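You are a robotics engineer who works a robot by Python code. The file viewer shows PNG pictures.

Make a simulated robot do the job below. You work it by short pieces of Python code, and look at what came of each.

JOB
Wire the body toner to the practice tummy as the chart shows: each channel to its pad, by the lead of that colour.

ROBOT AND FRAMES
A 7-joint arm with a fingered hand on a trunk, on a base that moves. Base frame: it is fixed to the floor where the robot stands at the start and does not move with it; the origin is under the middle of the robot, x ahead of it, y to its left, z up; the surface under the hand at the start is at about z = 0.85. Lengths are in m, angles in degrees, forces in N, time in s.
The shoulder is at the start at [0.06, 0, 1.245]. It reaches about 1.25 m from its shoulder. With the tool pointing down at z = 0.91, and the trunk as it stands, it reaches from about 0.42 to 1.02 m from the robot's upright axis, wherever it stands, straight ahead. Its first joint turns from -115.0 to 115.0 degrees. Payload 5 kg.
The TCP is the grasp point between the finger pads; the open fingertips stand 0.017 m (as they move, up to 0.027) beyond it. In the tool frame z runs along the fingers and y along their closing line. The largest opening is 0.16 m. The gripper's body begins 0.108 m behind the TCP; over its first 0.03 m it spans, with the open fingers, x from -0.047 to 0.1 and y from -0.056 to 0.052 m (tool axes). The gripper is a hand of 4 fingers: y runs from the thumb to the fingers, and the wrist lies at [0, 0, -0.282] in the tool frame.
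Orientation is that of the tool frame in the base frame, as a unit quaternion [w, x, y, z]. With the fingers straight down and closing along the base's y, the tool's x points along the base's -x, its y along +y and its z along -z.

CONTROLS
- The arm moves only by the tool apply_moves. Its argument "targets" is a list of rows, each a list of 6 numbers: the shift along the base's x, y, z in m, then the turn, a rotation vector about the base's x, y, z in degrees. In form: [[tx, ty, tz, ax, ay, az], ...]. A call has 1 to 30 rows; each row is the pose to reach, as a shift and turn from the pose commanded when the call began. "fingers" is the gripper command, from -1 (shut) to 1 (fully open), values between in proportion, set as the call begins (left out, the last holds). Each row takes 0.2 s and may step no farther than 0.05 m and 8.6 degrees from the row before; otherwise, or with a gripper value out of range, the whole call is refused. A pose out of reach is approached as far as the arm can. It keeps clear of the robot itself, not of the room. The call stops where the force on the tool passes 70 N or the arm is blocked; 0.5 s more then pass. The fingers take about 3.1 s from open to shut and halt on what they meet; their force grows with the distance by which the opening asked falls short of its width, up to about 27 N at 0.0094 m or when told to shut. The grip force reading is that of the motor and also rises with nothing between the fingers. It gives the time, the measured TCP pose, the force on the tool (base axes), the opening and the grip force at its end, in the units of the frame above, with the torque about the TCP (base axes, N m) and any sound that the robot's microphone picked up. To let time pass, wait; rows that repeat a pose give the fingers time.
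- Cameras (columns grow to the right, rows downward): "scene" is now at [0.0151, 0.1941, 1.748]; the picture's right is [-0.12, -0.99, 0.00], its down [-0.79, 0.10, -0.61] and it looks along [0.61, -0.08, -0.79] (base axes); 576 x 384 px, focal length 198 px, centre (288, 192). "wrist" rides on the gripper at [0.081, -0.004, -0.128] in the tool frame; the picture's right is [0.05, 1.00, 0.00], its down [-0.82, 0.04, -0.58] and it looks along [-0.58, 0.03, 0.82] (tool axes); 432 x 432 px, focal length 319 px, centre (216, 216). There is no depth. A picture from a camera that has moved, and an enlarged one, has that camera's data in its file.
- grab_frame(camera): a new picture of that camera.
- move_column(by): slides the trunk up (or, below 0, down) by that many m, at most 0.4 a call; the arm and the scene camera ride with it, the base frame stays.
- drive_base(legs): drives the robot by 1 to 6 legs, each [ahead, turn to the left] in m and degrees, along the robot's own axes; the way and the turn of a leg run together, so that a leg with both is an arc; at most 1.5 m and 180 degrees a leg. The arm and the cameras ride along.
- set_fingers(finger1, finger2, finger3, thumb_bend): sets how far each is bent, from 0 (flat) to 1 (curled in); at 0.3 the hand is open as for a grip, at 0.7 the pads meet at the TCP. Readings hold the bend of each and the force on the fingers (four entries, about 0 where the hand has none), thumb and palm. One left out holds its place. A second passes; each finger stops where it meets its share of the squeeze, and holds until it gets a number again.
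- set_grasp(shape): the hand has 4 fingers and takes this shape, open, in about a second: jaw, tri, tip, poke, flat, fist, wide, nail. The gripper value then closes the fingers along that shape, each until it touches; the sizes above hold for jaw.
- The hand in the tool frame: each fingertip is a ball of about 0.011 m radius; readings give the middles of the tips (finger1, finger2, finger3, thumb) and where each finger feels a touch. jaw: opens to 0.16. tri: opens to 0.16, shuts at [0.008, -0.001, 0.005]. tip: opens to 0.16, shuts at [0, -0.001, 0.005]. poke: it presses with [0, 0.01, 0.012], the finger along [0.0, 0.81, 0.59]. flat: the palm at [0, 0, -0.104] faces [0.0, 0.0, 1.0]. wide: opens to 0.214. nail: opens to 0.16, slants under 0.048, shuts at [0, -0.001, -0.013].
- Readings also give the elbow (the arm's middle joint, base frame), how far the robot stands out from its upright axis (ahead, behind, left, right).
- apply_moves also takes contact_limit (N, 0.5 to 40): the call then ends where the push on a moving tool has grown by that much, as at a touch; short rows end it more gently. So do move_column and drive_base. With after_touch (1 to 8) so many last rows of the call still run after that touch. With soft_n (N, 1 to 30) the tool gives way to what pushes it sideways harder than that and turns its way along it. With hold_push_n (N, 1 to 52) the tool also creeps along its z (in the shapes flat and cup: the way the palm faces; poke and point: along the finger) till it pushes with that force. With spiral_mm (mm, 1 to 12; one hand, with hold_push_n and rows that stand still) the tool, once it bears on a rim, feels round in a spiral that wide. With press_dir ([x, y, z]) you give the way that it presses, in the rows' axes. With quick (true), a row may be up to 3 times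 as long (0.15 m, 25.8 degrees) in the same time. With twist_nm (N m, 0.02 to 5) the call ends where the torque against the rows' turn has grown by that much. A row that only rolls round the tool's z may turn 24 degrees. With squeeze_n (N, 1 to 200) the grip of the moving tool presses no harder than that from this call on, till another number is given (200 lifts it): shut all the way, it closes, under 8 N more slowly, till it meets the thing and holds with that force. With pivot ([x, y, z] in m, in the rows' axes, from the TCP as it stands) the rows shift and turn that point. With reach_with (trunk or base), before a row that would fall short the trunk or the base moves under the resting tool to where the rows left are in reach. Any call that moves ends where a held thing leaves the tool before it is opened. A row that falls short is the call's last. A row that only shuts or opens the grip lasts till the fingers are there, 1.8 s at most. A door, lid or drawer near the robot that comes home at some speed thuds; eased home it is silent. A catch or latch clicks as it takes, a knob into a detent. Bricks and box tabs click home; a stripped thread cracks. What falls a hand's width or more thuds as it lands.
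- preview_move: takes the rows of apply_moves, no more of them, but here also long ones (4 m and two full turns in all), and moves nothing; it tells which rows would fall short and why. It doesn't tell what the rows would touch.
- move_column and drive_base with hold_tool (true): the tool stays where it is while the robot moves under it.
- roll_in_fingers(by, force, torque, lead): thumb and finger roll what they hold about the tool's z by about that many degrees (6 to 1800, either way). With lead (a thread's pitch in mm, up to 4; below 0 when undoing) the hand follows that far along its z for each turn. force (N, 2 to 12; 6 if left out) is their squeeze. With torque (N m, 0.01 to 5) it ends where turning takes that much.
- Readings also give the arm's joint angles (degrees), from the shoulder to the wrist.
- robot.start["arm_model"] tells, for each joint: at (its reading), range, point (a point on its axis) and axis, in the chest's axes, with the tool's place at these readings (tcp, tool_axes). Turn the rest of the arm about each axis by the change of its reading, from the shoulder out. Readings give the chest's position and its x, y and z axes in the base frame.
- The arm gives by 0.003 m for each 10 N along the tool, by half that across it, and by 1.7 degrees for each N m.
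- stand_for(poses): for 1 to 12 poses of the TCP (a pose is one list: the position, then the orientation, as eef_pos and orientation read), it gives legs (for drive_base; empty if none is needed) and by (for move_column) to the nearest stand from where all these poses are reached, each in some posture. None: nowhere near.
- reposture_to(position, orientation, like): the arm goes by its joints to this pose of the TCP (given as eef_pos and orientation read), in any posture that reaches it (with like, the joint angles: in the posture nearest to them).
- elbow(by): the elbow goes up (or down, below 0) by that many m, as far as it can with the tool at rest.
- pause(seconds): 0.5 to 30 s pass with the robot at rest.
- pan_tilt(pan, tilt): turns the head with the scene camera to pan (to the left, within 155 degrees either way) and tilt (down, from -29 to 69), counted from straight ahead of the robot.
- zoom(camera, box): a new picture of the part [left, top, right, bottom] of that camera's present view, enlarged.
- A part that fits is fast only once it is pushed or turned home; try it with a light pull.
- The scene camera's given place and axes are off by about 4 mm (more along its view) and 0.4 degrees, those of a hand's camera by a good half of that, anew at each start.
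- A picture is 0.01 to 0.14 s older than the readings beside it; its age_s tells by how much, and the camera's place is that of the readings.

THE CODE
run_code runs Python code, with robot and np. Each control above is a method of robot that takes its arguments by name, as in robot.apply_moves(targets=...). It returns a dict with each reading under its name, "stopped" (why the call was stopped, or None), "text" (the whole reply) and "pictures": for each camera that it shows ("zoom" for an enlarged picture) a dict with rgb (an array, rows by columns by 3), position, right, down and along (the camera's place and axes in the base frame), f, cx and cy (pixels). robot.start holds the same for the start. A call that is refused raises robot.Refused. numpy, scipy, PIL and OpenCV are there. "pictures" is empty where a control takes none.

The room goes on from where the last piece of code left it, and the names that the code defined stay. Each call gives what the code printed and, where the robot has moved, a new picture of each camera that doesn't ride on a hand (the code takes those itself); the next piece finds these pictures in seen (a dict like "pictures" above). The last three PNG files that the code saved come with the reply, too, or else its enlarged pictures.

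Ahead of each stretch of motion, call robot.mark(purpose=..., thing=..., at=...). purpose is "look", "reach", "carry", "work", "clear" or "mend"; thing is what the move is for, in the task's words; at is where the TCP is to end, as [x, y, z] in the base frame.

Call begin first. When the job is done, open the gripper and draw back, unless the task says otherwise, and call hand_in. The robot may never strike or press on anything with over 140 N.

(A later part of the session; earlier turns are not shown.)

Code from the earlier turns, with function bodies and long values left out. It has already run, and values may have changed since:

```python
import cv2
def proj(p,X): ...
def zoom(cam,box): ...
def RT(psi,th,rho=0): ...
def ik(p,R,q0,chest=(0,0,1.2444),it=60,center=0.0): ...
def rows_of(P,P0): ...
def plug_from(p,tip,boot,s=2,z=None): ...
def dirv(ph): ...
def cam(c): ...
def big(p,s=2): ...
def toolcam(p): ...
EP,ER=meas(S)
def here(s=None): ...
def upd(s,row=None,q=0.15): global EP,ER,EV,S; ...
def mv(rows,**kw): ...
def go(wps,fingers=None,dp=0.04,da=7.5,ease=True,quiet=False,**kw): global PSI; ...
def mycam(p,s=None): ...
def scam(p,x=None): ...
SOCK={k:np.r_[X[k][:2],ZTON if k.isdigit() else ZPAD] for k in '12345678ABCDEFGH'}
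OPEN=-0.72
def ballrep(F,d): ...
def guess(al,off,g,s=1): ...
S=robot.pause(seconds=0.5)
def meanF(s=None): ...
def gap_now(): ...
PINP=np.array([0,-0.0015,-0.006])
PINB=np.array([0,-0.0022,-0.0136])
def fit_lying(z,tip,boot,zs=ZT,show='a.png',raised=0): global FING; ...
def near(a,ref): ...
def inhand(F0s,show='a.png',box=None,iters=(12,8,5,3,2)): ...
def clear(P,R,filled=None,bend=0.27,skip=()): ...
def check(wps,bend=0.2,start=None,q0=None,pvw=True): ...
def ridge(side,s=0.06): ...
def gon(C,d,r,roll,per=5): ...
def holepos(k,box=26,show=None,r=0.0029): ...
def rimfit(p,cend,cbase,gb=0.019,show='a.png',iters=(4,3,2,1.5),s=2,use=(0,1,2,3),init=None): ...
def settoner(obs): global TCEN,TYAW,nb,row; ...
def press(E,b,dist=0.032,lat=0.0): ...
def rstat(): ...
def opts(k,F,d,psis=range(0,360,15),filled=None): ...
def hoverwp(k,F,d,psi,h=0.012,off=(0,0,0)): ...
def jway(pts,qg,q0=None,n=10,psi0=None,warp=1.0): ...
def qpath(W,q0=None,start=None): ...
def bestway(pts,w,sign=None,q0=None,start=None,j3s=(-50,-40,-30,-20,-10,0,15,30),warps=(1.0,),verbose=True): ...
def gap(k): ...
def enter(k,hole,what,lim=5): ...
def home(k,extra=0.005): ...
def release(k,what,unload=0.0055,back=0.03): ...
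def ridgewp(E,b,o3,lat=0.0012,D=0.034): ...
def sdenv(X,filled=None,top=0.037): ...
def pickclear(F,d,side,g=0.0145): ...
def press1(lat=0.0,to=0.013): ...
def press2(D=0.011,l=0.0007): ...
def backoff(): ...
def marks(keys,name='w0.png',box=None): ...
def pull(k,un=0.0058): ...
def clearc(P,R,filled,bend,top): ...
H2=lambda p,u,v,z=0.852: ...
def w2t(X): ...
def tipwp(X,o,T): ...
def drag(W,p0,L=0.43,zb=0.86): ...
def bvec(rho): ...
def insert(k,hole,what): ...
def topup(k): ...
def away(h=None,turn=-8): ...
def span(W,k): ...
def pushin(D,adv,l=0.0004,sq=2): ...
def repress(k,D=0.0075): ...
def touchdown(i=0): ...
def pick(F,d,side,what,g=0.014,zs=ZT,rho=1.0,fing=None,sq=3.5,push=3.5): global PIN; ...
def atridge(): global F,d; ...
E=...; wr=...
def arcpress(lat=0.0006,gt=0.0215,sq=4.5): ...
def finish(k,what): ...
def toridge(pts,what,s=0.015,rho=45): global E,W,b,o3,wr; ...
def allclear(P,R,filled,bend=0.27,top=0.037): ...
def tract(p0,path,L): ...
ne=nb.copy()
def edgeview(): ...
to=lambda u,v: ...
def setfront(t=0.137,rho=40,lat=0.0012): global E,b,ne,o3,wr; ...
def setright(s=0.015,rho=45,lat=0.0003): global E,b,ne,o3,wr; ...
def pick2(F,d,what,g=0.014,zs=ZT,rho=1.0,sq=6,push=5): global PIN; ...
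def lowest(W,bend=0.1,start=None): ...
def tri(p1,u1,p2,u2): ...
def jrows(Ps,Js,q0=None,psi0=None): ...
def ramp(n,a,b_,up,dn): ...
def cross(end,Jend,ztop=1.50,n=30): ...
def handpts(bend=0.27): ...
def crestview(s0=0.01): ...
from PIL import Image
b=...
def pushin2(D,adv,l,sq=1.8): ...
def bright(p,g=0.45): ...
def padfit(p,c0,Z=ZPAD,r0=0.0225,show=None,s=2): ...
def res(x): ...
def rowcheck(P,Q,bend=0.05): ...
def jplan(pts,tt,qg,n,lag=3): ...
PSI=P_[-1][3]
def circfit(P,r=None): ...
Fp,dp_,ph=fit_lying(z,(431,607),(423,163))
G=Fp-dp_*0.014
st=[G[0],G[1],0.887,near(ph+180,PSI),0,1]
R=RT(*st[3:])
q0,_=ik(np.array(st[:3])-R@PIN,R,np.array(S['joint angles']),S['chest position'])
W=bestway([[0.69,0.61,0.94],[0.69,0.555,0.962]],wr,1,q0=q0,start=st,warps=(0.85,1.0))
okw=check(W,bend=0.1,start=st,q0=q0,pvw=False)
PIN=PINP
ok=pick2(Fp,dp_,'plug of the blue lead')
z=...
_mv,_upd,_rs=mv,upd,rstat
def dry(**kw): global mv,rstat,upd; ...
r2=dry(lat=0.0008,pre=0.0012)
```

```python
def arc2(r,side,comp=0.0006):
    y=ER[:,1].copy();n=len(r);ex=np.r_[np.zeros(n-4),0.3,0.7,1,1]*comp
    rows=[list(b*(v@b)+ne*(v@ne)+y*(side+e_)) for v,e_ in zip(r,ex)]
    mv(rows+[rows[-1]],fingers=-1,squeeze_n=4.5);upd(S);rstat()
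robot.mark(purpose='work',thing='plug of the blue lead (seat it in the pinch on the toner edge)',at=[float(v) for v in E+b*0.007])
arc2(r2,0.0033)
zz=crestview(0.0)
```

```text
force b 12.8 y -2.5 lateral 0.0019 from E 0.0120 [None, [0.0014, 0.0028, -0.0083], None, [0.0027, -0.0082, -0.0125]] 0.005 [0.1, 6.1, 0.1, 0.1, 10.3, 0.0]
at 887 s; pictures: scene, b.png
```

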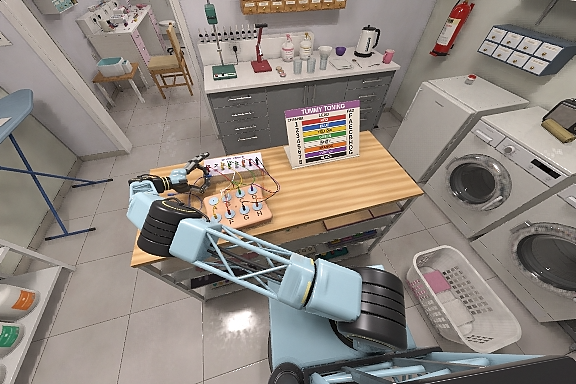

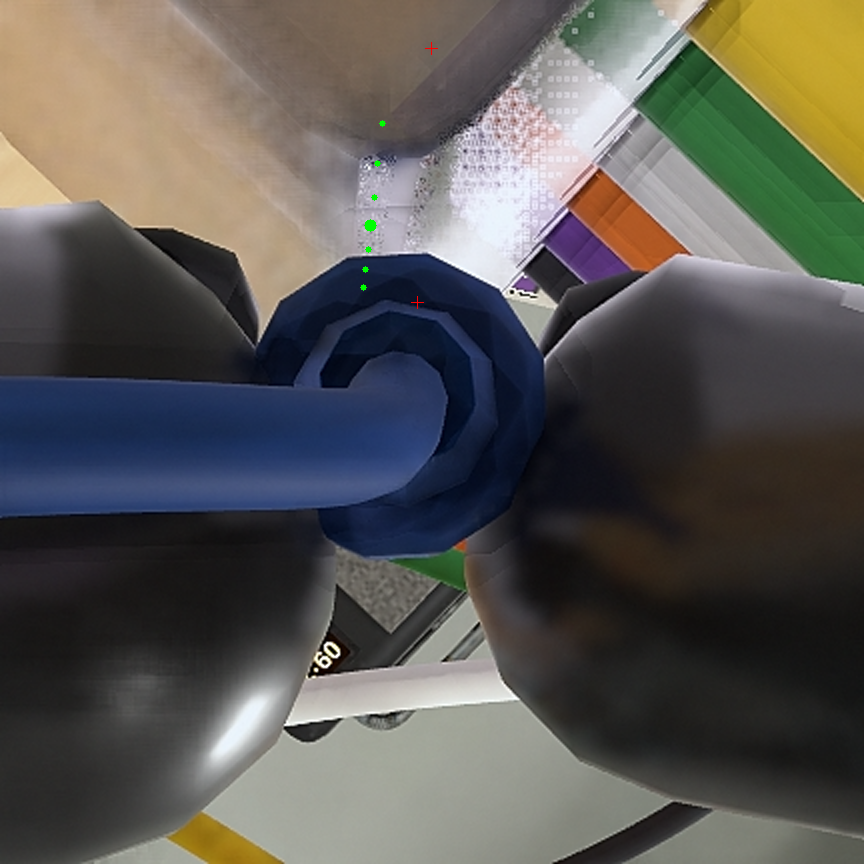

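```python
y=ER[:,1].copy()
mv([list(-b*0.0036*u+ne*0.0008*u-y*0.0005*min(1,2*u+0.3)) for u in (0,0.1,0.25,0.42,0.6,0.75,0.88,1,1,1,1)],fingers=-1,squeeze_n=1.8);upd(S);rstat()
zz=crestview(0.0)
```

```text
force b 13.7 y 0.3 lateral 0.0021 from E 0.0085 [None, [0.001, 0.0051, -0.0111], None, [0.0074, -0.0082, -0.0032]] 0.0063 [0.0, 5.9, 0.0, 0.0, 10.6, 0.0]
at 889 s; pictures: scene, b.png
```

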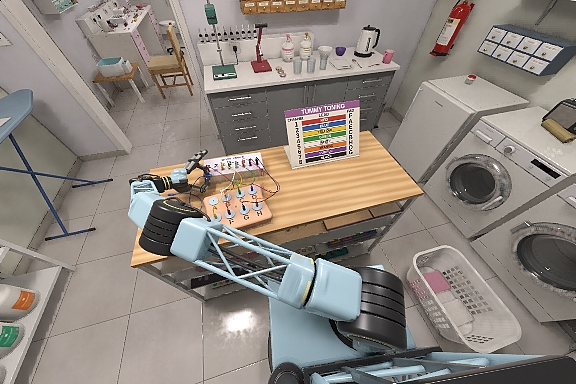

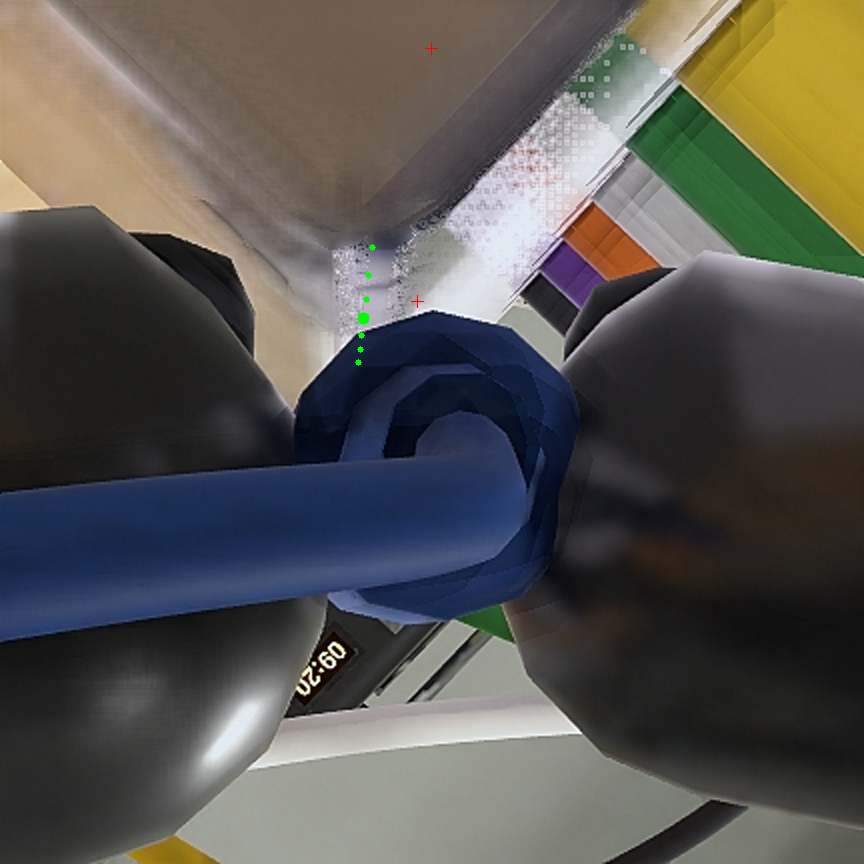

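```python
y=ER[:,1].copy()
mv([list(b*u+y*v) for u,v in ((0.002,0.0),(0.0045,0.0),(0.0068,-0.0003),(0.0084,-0.0009),(0.009,-0.0014),(0.009,-0.0014),(0.009,-0.0014))],fingers=-1,squeeze_n=1.8);upd(S);rstat()
zz=crestview(0.0)
```

```text
force b -0.1 y -0.2 lateral 0.0006 from E 0.0131 [None, [0.0013, 0.0043, -0.0095], None, [0.002, -0.007, -0.0128]] 0.0055 [0.0, 2.5, 0.0, 0.1, 2.7, 0.1]
at 891 s; pictures: scene, b.png
```

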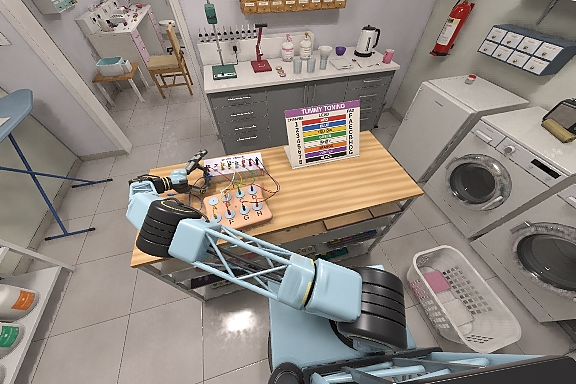

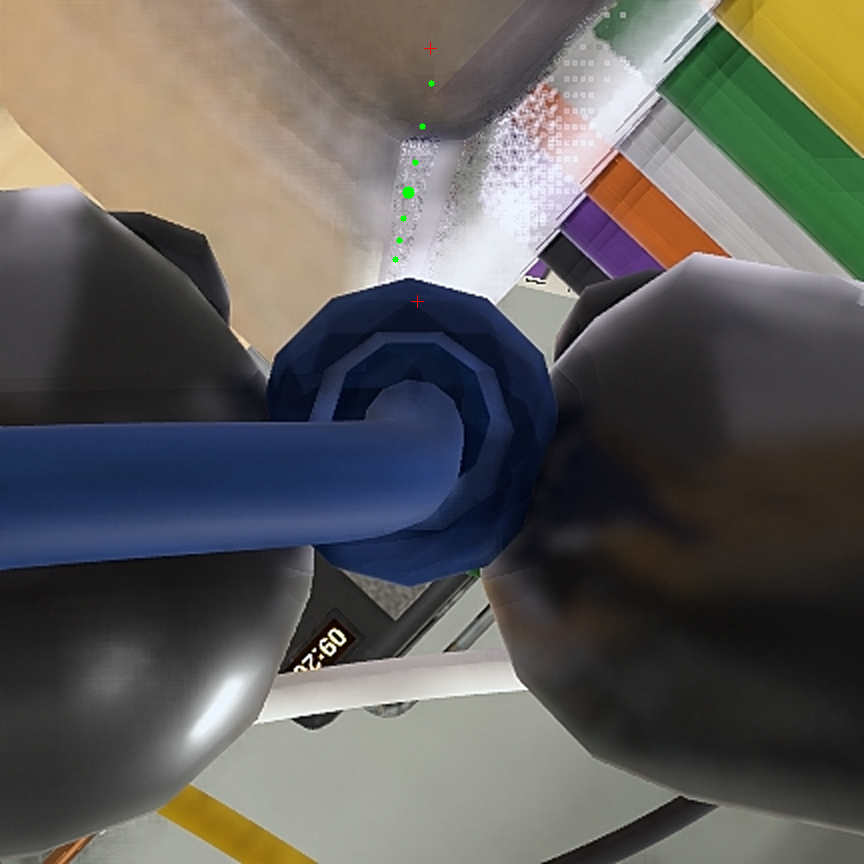

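```python
y=ER[:,1].copy()
mv([list(-b*0.008*u-y*0.0003+ne*0.0005*u) for u in (0.15,0.3,0.45,0.6,0.72,0.83,0.92,1,1,1,1)],fingers=-1,squeeze_n=1.8);upd(S);rstat()
zz=crestview(0.0)
```

```text
force b 5.3 y -2.3 lateral 0.0007 from E 0.0066 [None, [-0.0003, 0.0038, -0.0125], None, [0.0003, -0.0074, -0.0126]] 0.0055 [0.0, 2.9, 0.0, 0.0, 5.2, 0.0]
at 893 s; pictures: scene, b.png
```

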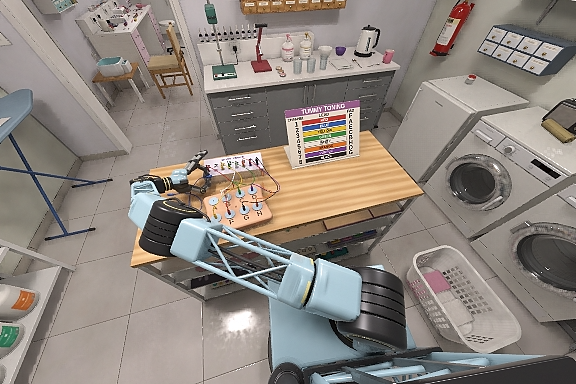

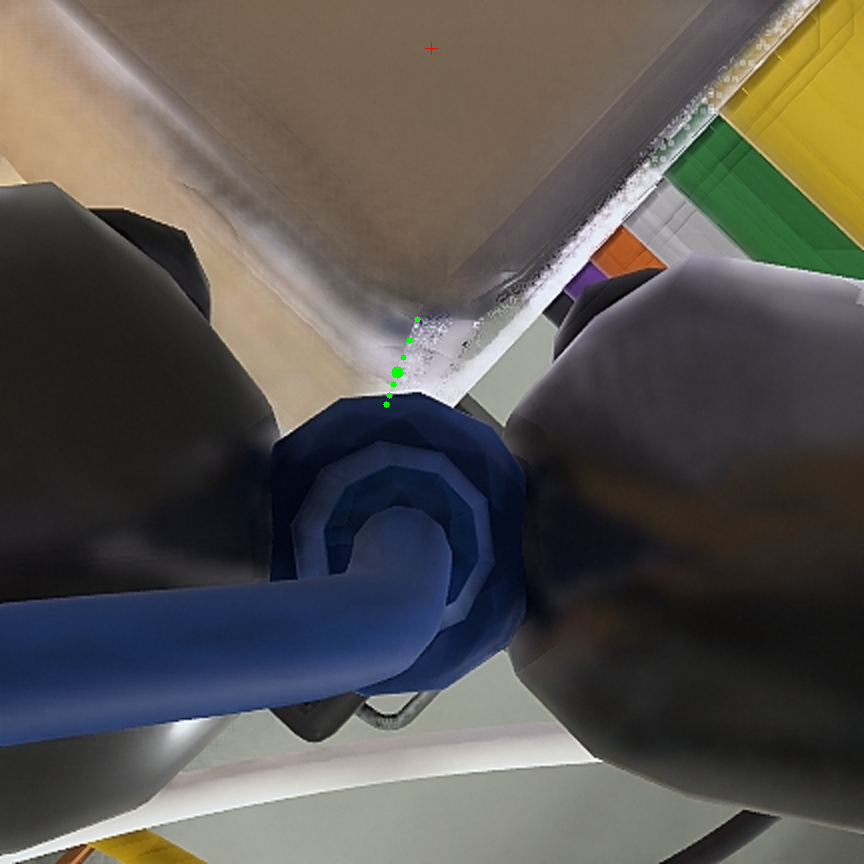

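```python
robot.mark(purpose='carry',thing='plug of the blue lead',at=[float(v) for v in here()[:3]+b*0.024])
backoff()
zz=zoom('wrist',[176,166,256,246])
F,d=rimfit(toolcam(bright(zz,0.7)),(412,548),(403,546),gb=0.022,iters=(6,4,3,2,1.5))
opts('A',F,d);opts('2',F,d)
z2=scam(zoom('scene',[160,150,260,240])); Image.fromarray(big(z2,2)).save('c.png')
```

```text
force b 0.3 y -0.8 lateral -0.0009 from E 0.0287 [None, [0.0002, 0.0032, -0.0104], None, [0.0002, -0.0065, -0.0127]] 0.0038 [0.0, 19.0, 0.0, 0.0, 19.0, 0.0]
score 35 radii [0.0028 0.004  0.006  0.006 ]
face [-0.0132 -0.      0.0048] alpha 53.5 skew 3.8 tip [-0.0215  0.0009  0.016 ] err 0.00 n 0 axis z at x=0: -0.0130
   ball line: 22.6 mm behind the face, off axis 0.3 mm
   world dir [ 0.1085 -0.9921  0.0634]
A 60:-1(f3/tummy) 75:13(f3/tummy) 90:15(f1/toner) 105:12(f3/toner) 120:16(f3/toner) 135:18(f3/table) 150:9(th/plugB) 165:0(th/plugB) 180:-2(th/plugB) 195:2(th/plugB) 210:9(th/plugB) 225:13(f1/tummy) 240:3(f3/tummy)
2 225:4(f2/plug1) 240:8(f3/toner) 255:17(th/plug3) 270:19(f2/toner) 285:15(f3/tummy) 300:14(f3/tummy) 315:8(th/plug1) 330:0(th/plug1)
at 895 s; pictures: scene, a.png, c.png
```

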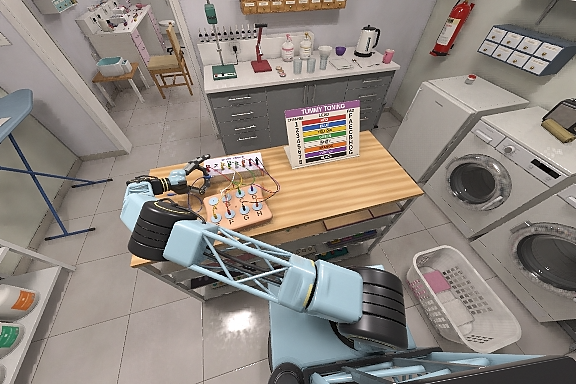

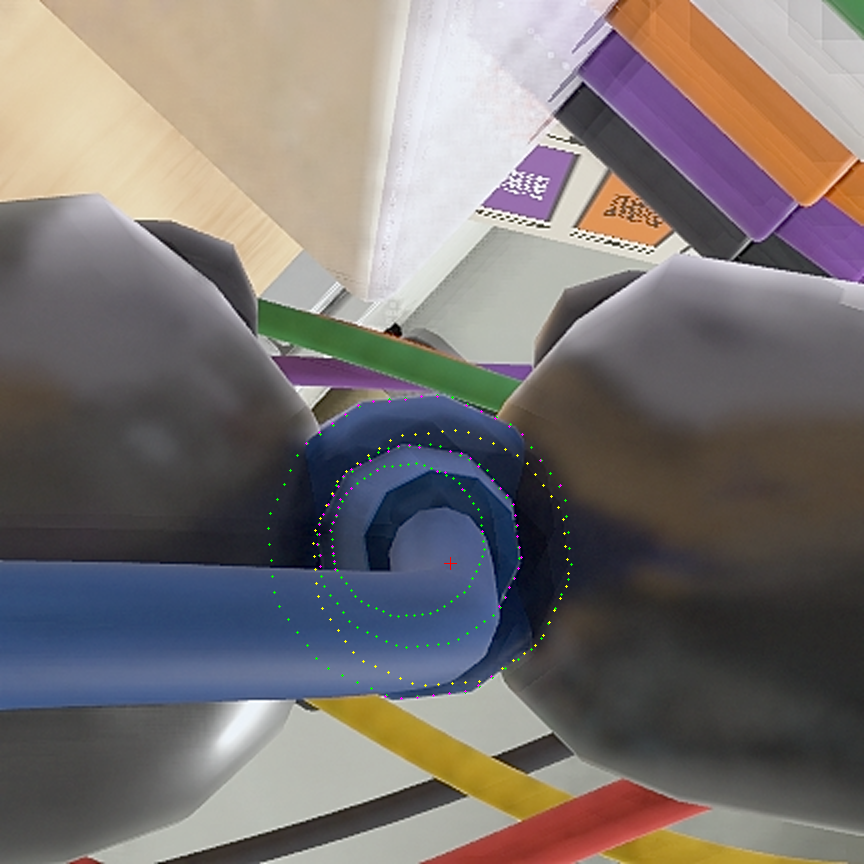

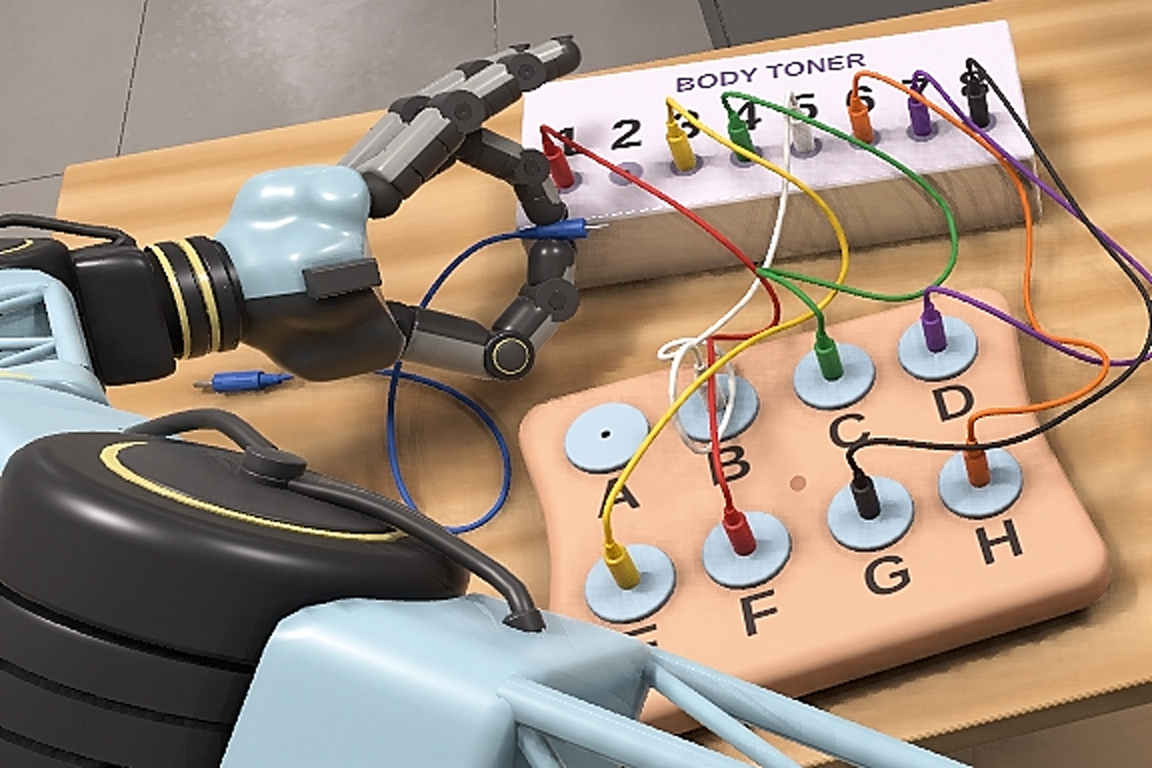

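```python
F,d=rimfit(toolcam(bright(zz,0.7)),(440,547),(420,546),gb=0.022,iters=(2,1.5,1.5))
opts('A',F,d,psis=range(70,235,10))
wA=hoverwp('A',F,d,130,0.014);print(np.round(wA,3))
W=bestway([[0.685,0.53,0.975],[0.635,0.515,1.01],[wA[0]+0.002,wA[1]+0.012,0.99]],wA,1,warps=(0.8,1.0))
print(check(W,bend=0.1));lowest(W,0.1)
```

```text
score 46 radii [0.0028 0.004  0.006  0.006 ]
face [-0.0127 -0.0032  0.0048] alpha 54.4 skew -3.4 tip [-0.0209 -0.0041  0.0162] err 0.00 n 0 axis z at x=0: -0.0130
   ball line: 22.5 mm behind the face, off axis 0.4 mm
   world dir [ 0.0399 -0.9983 -0.0414]
A 70:17(f3/tummy) 80:18(th/plugE) 90:14(f3/toner) 100:10(f3/toner) 110:10(f3/toner) 120:13(f3/toner) 130:20(f3/toner) 140:17(th/plugB) 150:8(th/plugB) 160:0(th/plugB) 190:-2(th/plugB) 200:3(th/plugB) 210:9(th/plugB) 220:15(th/plugB) 230:16(f3/tummy)
[  0.592   0.471   0.944 130.     35.573   3.373]
cost 558 aim [-56  51 -40  95  70  75 -56] warp 1.0 ends [-12  46  24  95  25  48 -29] rows 18 max dq 10 psi 130
cost 558 aim [-62  55 -50  95  76  82 -58] warp 1.0 ends [-12  46  24  95  25  48 -29] rows 18 max dq 10 psi 130
cost 558 aim [-50  47 -30  95  64  69 -54] warp 1.0 ends [-12  46  25  95  24  48 -29] rows 18 max dq 9 psi 130
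clear min (0.0262, 'f2/plug1') at row 1 of 18 end (0.0338, 'f3/toner') | q end [-12  46  24  95  25  48 -29] max dq 10.0 ik err 0.0000 elbow [0.44 0.1  1.46]
[  0.592   0.471   0.944 130.     35.573   3.373] 18 rows: every row is in reach
True
f1(0.71,0.61,0.983) th(0.68,0.52,0.903)
f1(0.81,0.55,0.982) th(0.66,0.53,0.929)
f1(0.80,0.55,0.975) th(0.65,0.53,0.953)
f1(0.79,0.56,0.971) th(0.65,0.53,0.975)
f1(0.76,0.57,0.972) f2(0.67,0.53,0.991)
f1(0.73,0.58,0.969) f2(0.65,0.52,0.994)
f3(0.72,0.52,0.961) f2(0.64,0.52,0.988)
f3(0.70,0.52,0.945) f2(0.63,0.50,0.976)
f3(0.70,0.53,0.930) f2(0.61,0.49,0.953)
f3(0.70,0.53,0.919) th(0.58,0.46,0.932)
at 895 s; pictures: scene, a.png
```

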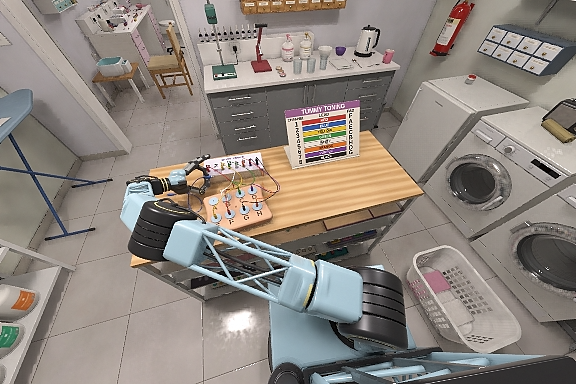

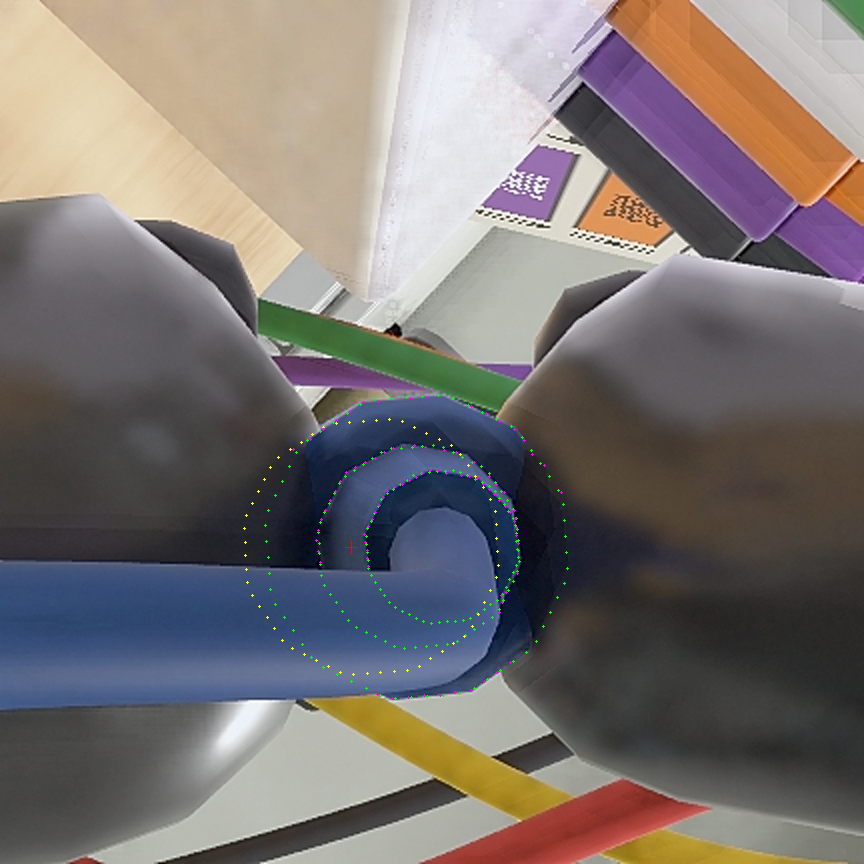

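```python
robot.mark(purpose='carry',thing='plug of the blue lead to pad A',at=[float(v) for v in wA[:3]])
go(W,dp=0.028)
print(S['opening'],S['finger forces'])
zz=zoom('wrist',[176,166,256,246])
F,d=rimfit(toolcam(bright(zz,0.7)),None,None,gb=0.022,iters=(4,3,2,1.5),init=(F,d))
p=marks(['A','E','B','F'])
u_=proj(p,SOCK['A']);pz=mycam(zoom('wrist',[u_[0]-55,u_[1]-55,u_[0]+55,u_[1]+55]))
x_,n_,e_,pts_=padfit(pz,SOCK['A']);print('A off',(x_[:2]-SOCK['A'][:2]).round(4),'r %.4f n %d e %.5f'%(x_[2],n_,e_))
im=big(pz)
for q_ in proj(pz,pts_)*2: cv2.circle(im,(int(q_[0]),int(q_[1])),2,(255,0,0),-1)
Image.fromarray(im).save('c.png')
```

```text
t=899.2 pinch [0.5925 0.4706 0.9451] ang [129.8  35.6   3.2] F [-0.2, 0.3, 0.0] open 0.0037 grip 20.0 q [-12  46  25  95  25  48 -28] stopped: None
   > touch: [-, [0.0001, 0.004, -0.0112], -, [-0.0003, -0.0065, -0.0139]]
0.0037 [0.0, 19.0, 0.0, 0.1, 19.0, 0.1]
score 39 radii [0.0027 0.004  0.006  0.006 ]
face [-0.0129 -0.0033  0.0056] alpha 54.7 skew -4.0 tip [-0.021  -0.0043  0.0169] err 0.00 n 0 axis z at x=0: -0.0127
   ball line: 23.3 mm behind the face, off axis 0.5 mm
   world dir [-0.0139 -0.0058 -0.9999]
A off [-0.0007 -0.0011] r 0.0227 n 36 e 0.00006
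at 899 s; pictures: scene, a.png, w0.png, c.png
```

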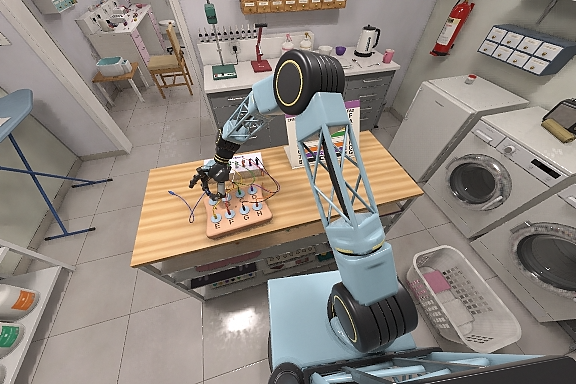

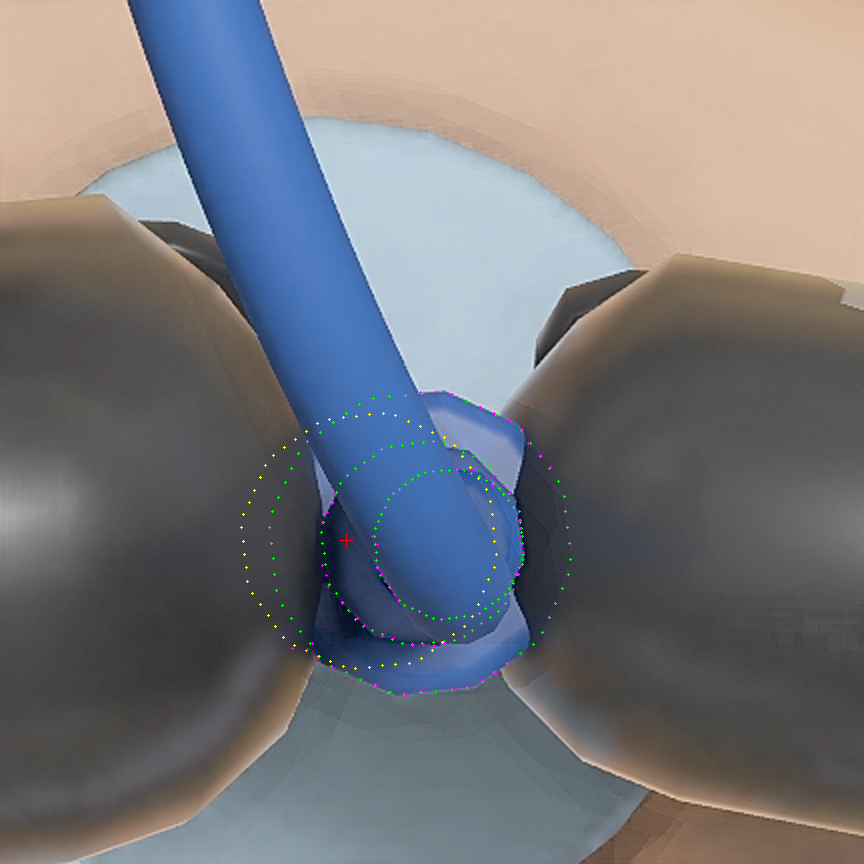

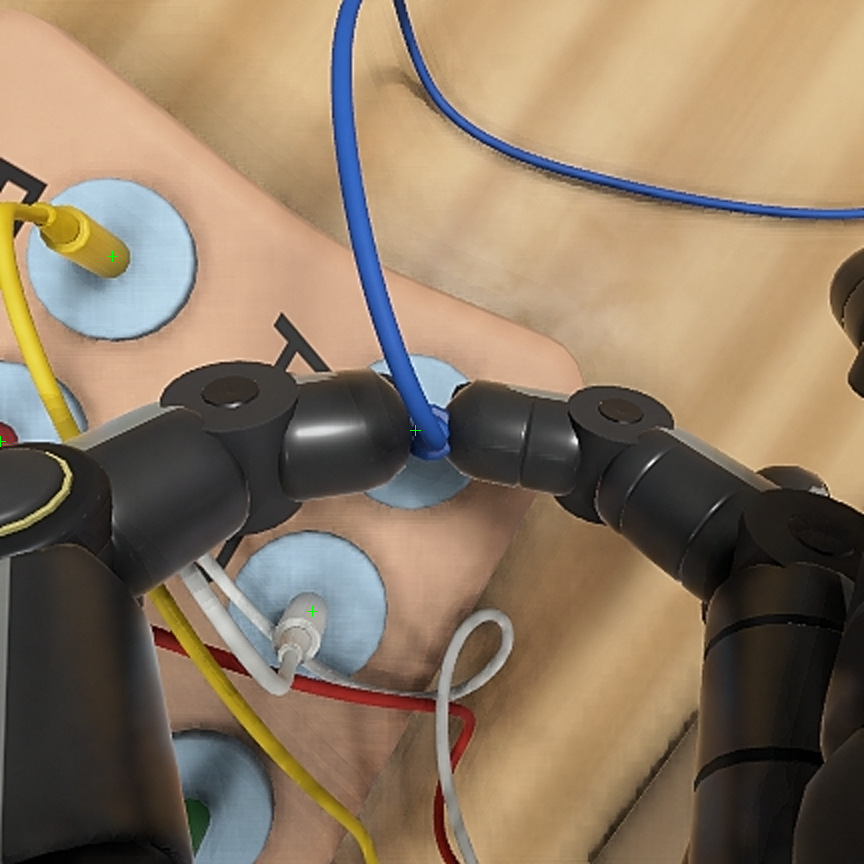

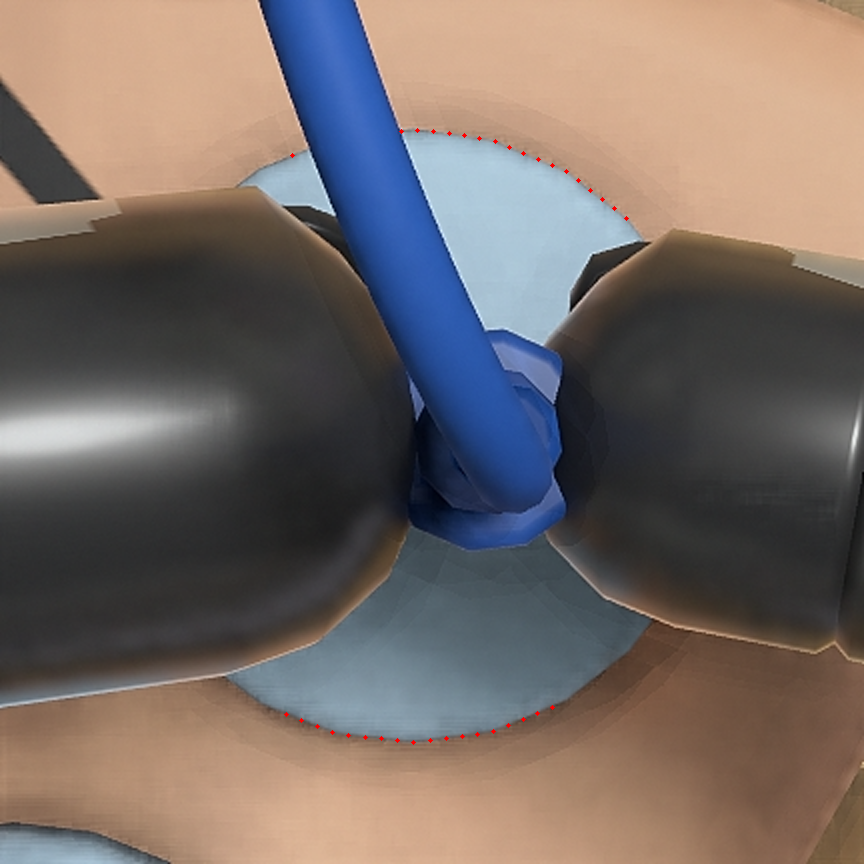

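```python
k='A';what='plug of the blue lead in pad A'
if insert(k,SOCK[k]+np.array([-0.0007,-0.0011,0]),what): finish(k,what)
print(here(),S['opening'])
w=cam('wrist'); Image.fromarray(big(w)).save('b.png')
z2=scam(zoom('scene',[155,170,235,240])); Image.fromarray(big(z2,2)).save('c.png')
```

```text
tip off [0.1 0.4 3.6]
stopped face above 5.6 mm side [-0.3 -0.1] F [-0.2, -1.5, -1.0] [0.0, 18.3, 0.1, 0.0, 19.4, 0.0] [None, [-0.001, 0.0042, -0.0124], None, [-0.0003, -0.007, -0.0121]] False
stopped face above 1.9 F [-0.5, -2.0, -5.0] snap True
pressed [-1.27 -1.96  6.39] face above 0.6 False [0.0, 24.4, 0.0, 0.0, 26.6, 0.0] [None, [-0.0005, 0.0041, -0.0094], None, [-0.0025, -0.0066, -0.0101]] [0.27, 0.74, 0.27, 0.59]
pressed [-3.64 -1.8  14.49] face above -0.8 False [None, [-0.002, 0.0039, -0.0108], None, [-0.0024, -0.0082, -0.0095]]
pull from 0.3 N: stopped in row 3: the force on the tool changed by as much as was asked; the commanded pose now lies on the row's line, as far along as the tool got [-0.6, -1.2, -1.0] rose 1.2
open 0.025 [0.1, -0.4, 0.0] [0.1, 0.0, 0.0, 0.0, 0.0, 0.1]
[  0.5911   0.4712   0.9178 129.7617  35.4206   3.8653] 0.025
at 909 s; pictures: scene, b.png, c.png
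```

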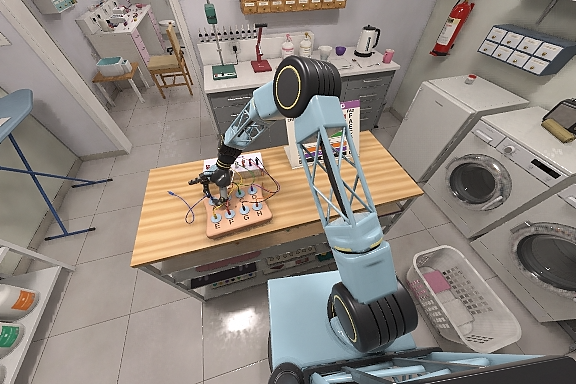

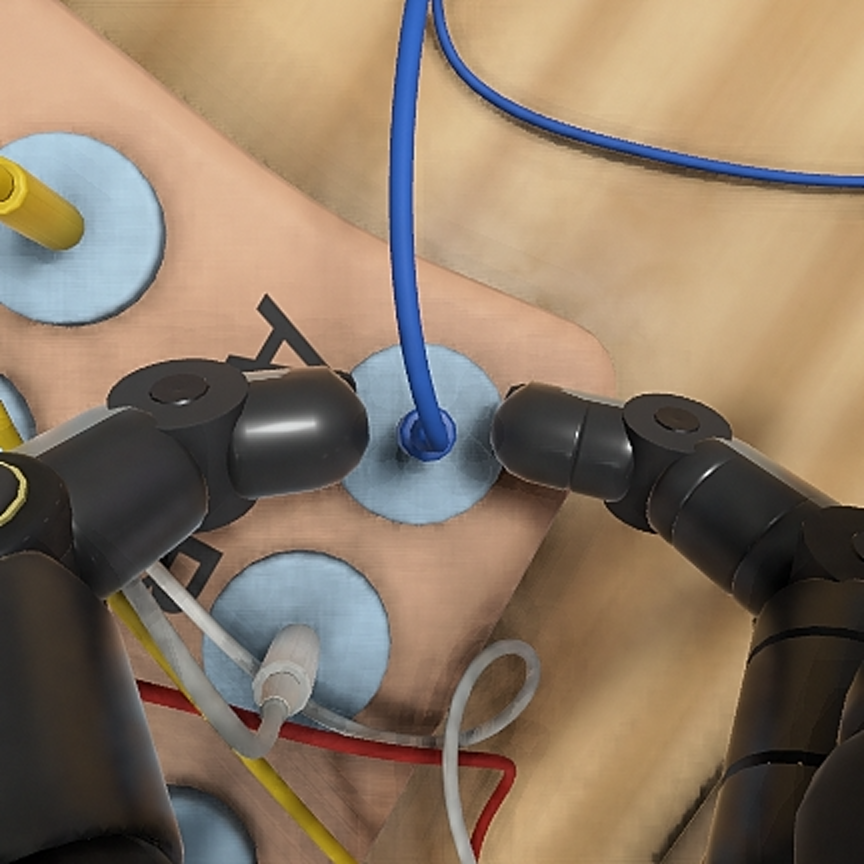

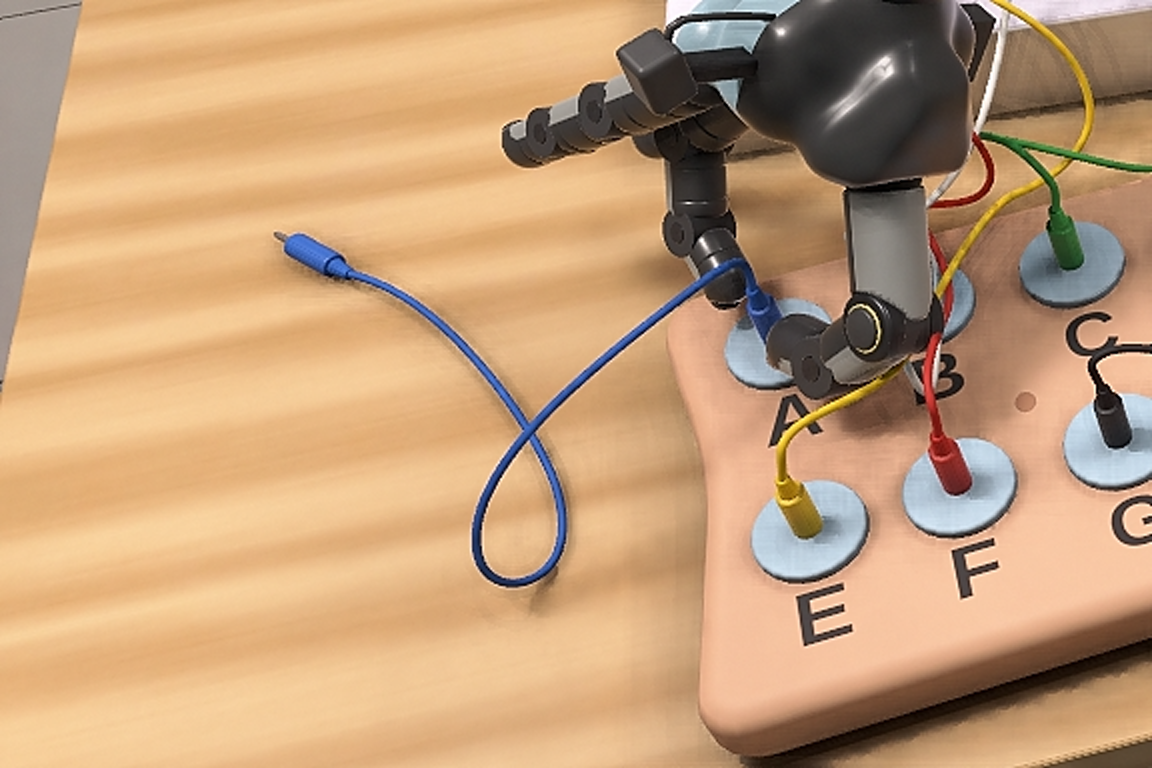

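```python
Fl,phl,L=plug_from(z2,(275,235),(349,274));print(Fl,phl,L,pickclear(Fl,dirv(phl),-1))
PIN=PINP;h=here();Gp=Fl-dirv(phl)*0.014
wh=[Gp[0],Gp[1],0.895,phl+180,0,1]
p1=h[:3]-ER[:,2]*0.024;p2=p1+[0,0,0.04]
st=list(p2)+list(h[3:]);R=RT(*st[3:]);q0,_=ik(np.array(st[:3])-R@PIN,R,np.array(S['joint angles']),S['chest position'])
W=[list(p1)+list(h[3:]),st]+bestway([[0.615,0.50,1.02],[0.65,0.61,1.01],[Gp[0]-0.003,Gp[1]-0.012,0.95]],wh,1,q0=q0,start=st,warps=(0.85,1.0))
print(check(W,bend=0.02));lowest(W,0.02)
print(robot.preview_move(targets=[[float(v) for v in rows_of(np.array([[Gp[0],Gp[1],0.853,W[-1][3],0,1]]),here())[0]]])['text'][:100])
```

```text
[0.7048 0.7143 0.856 ] 54.444561297072944 0.048445341673675674 [(0.1147, 'palm/toner'), (0.1147, 'palm/toner')]
cost 394 aim [ -59   79  -50   31   50   81 -109] warp 1.0 ends [-42  75  23  31 -22  77 -91] rows 15 max dq 6 psi 234
cost 394 aim [ -57   77  -40   31   41   79 -107] warp 1.0 ends [-42  75  23  31 -22  77 -91] rows 15 max dq 6 psi 234
cost 394 aim [ -55   76  -30   31   31   78 -105] warp 1.0 ends [-42  75  23  31 -22  77 -91] rows 15 max dq 6 psi 234
clear min (0.0154, 'f2/plugA') at row 1 of 17 end (0.045, 'f1/table') | q end [-42  75  23  31 -22  77 -91] max dq 6.0 ik err 0.0000 elbow [0.41 0.34 1.24]
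[  0.697   0.703   0.895 234.445   0.      1.   ] 17 rows: every row is in reach
True
f3(0.71,0.52,0.932) th(0.58,0.45,0.938)
f3(0.71,0.55,1.003) th(0.59,0.46,0.995)
f3(0.71,0.61,1.035) th(0.61,0.48,1.009)
f3(0.70,0.67,1.041) th(0.63,0.53,1.003)
f3(0.68,0.73,1.041) th(0.65,0.57,0.996)
f3(0.67,0.77,1.025) th(0.68,0.61,0.980)
f3(0.66,0.80,0.992) th(0.70,0.66,0.957)
f1(0.59,0.77,0.947) th(0.71,0.68,0.928)
f1(0.58,0.75,0.895) th(0.71,0.69,0.891)
f1(0.58,0.75,0.895) th(0.71,0.69,0.891)
every row is in reach
fingertips at the last pose, as now bent (base frame): [[0.577, 0.751, 0.864],
at 909 s; pictures: scene
```

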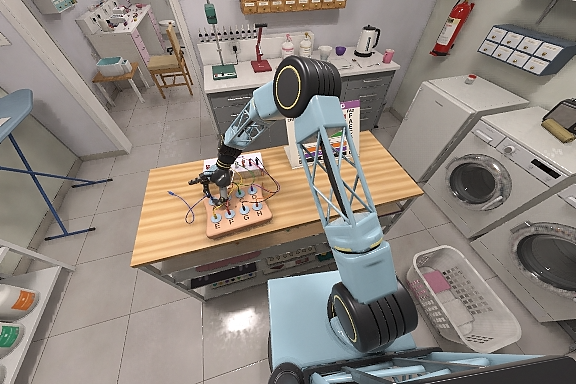

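```python
robot.mark(purpose='reach',thing='other plug of the blue lead',at=[float(v) for v in wh[:3]])
go(W,fingers=OPEN)
z=mycam(zoom('wrist',[136,96,296,256])); Image.fromarray(big(z,2)).save('a.png')
z2=scam(zoom('scene',[155,170,255,245])); Image.fromarray(big(z2,2)).save('c.png')
```

```text
t=913.7 pinch [0.6964 0.7036 0.8941] ang [234.5  -0.1   1.1] F [-0.2, -0.3, -0.9] open 0.0227 grip 0.0 q [-42  75  23  30 -22  77 -91] stopped: None
at 914 s; pictures: scene, a.png, c.png
```

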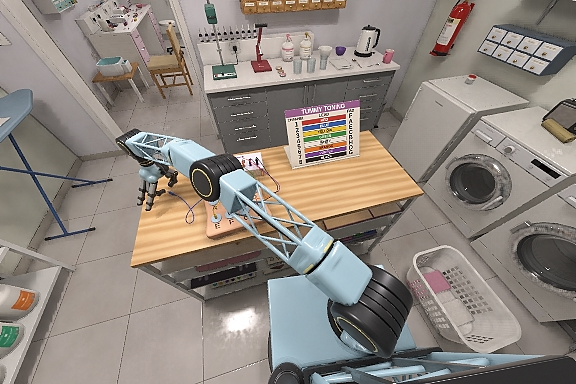

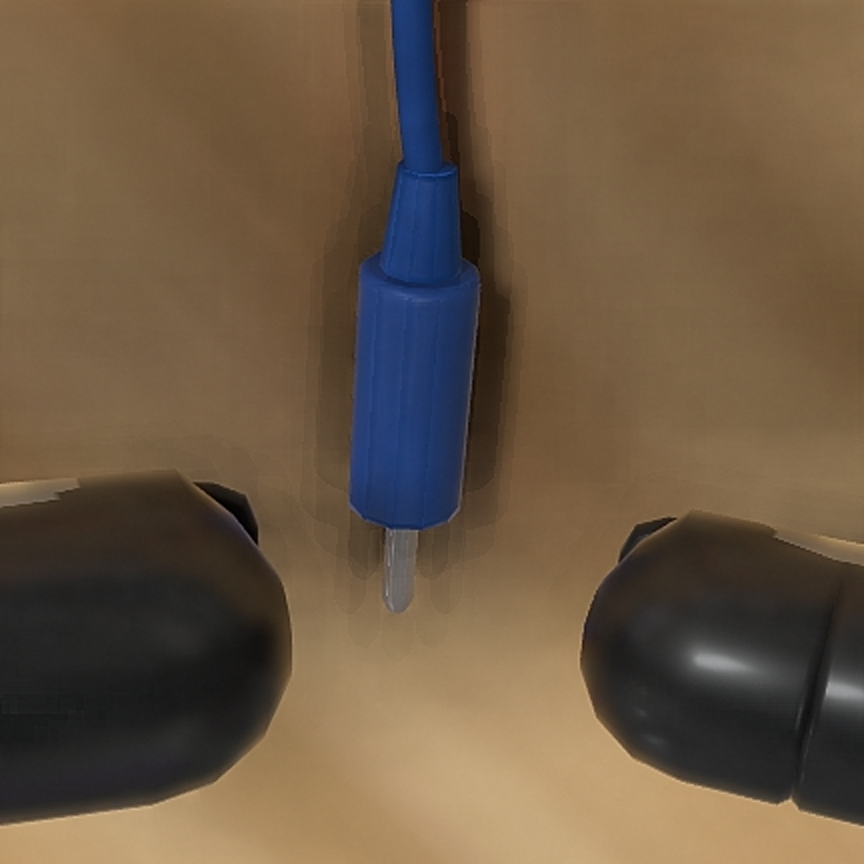

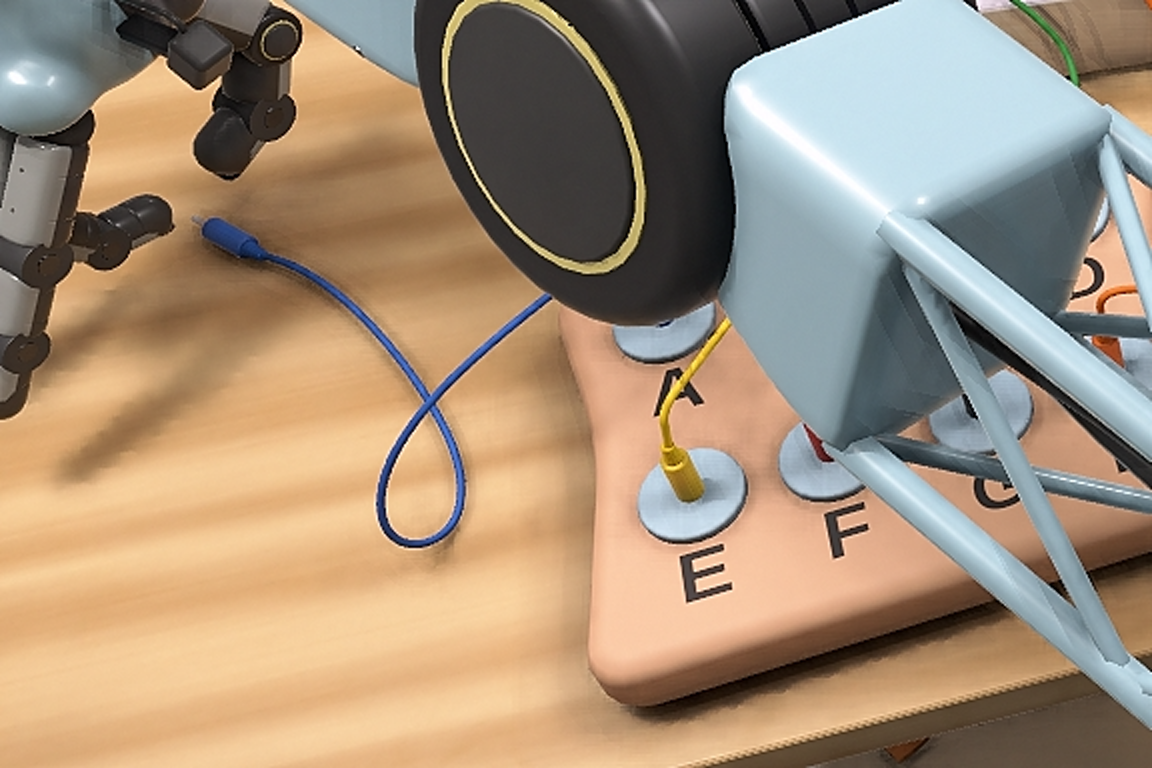

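```python
Fp,dp_,ph=fit_lying(z,(396,611),(430,169))
setfront(0.142,50,0.0012)
G=Fp-dp_*0.014
PIN=PINB; st=[G[0],G[1],0.887,near(ph+180,PSI),0,1]; R=RT(*st[3:]); q0,_=ik(np.array(st[:3])-R@PIN,R,np.array(S['joint angles']),S['chest position'])
W=bestway([[0.68,0.67,0.935],[0.675,0.61,0.968],[0.69,0.555,0.965]],wr,1,q0=q0,start=st,warps=(1.0,1.15))
okw=check(W,bend=0.1,start=st,q0=q0,pvw=False); print(okw); lowest(W,0.1,st);print(np.round(W,3))
PIN=PINP
```

```text
picked [0.7048 0.7135 0.856 ] 53.2 L 0.0496 fit [0.7043 0.7126 0.8574] 53.6 slope -1.5 e 0.20 n 221
cost 392 aim [-42  75  30  52 -85 107  99] warp 1.0 ends [-68  76 -32  52 -32  84  85] rows 25 max dq 8 psi 95
cost 394 aim [-48  73  15  52 -73 100  98] warp 1.0 ends [-68  76 -33  52 -31  84  85] rows 25 max dq 8 psi 95
cost 397 aim [-42  75  30  52 -85 107  99] warp 1.15 ends [-68  76 -33  52 -31  84  85] rows 25 max dq 8 psi 95
clear min (0.0255, 'th/tummy') at row 25 of 25 end (0.0255, 'th/tummy') | q end [-68  76 -32  52 -32  84  85] max dq 7.0 ik err 0.0000 elbow [0.27 0.45 1.23]
True
f3(0.63,0.80,0.877) f2(0.68,0.71,0.885)
f3(0.65,0.80,0.884) f2(0.68,0.70,0.900)
f1(0.62,0.77,0.887) f2(0.67,0.71,0.913)
f1(0.64,0.77,0.889) f2(0.67,0.70,0.923)
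f1(0.67,0.75,0.894) f2(0.68,0.68,0.934)
f1(0.69,0.73,0.901) f2(0.69,0.66,0.944)
f1(0.72,0.71,0.907) f2(0.70,0.64,0.949)
f1(0.75,0.68,0.917) f2(0.70,0.62,0.954)
f1(0.77,0.65,0.932) th(0.67,0.56,0.955)
f1(0.79,0.62,0.952) th(0.65,0.55,0.948)
f1(0.80,0.59,0.971) th(0.66,0.54,0.935)
f1(0.70,0.63,0.985) th(0.67,0.53,0.916)
f1(0.70,0.62,0.973) th(0.65,0.55,0.890)
f1(0.70,0.62,0.973) th(0.65,0.55,0.890)
[[  0.688   0.691   0.909 218.283   1.103  -5.386]
 [  0.682   0.678   0.927 202.29   -1.556 -12.035]
 [  0.679   0.662   0.942 185.032  -8.179 -17.164]
 [  0.676   0.641   0.957 166.941 -18.015 -19.261]
 [  0.675   0.619   0.967 149.269 -29.359 -17.019]
 [  0.676   0.596   0.968 133.658 -39.95  -10.059]
 [  0.683   0.572   0.967 120.94  -48.266   1.262]
 [  0.692   0.551   0.964 111.282 -53.765  15.806]
 [  0.701   0.534   0.953 103.38  -56.359  32.255]
 [  0.712   0.519   0.934  94.816 -55.     50.   ]]
at 914 s; pictures: a.png
```

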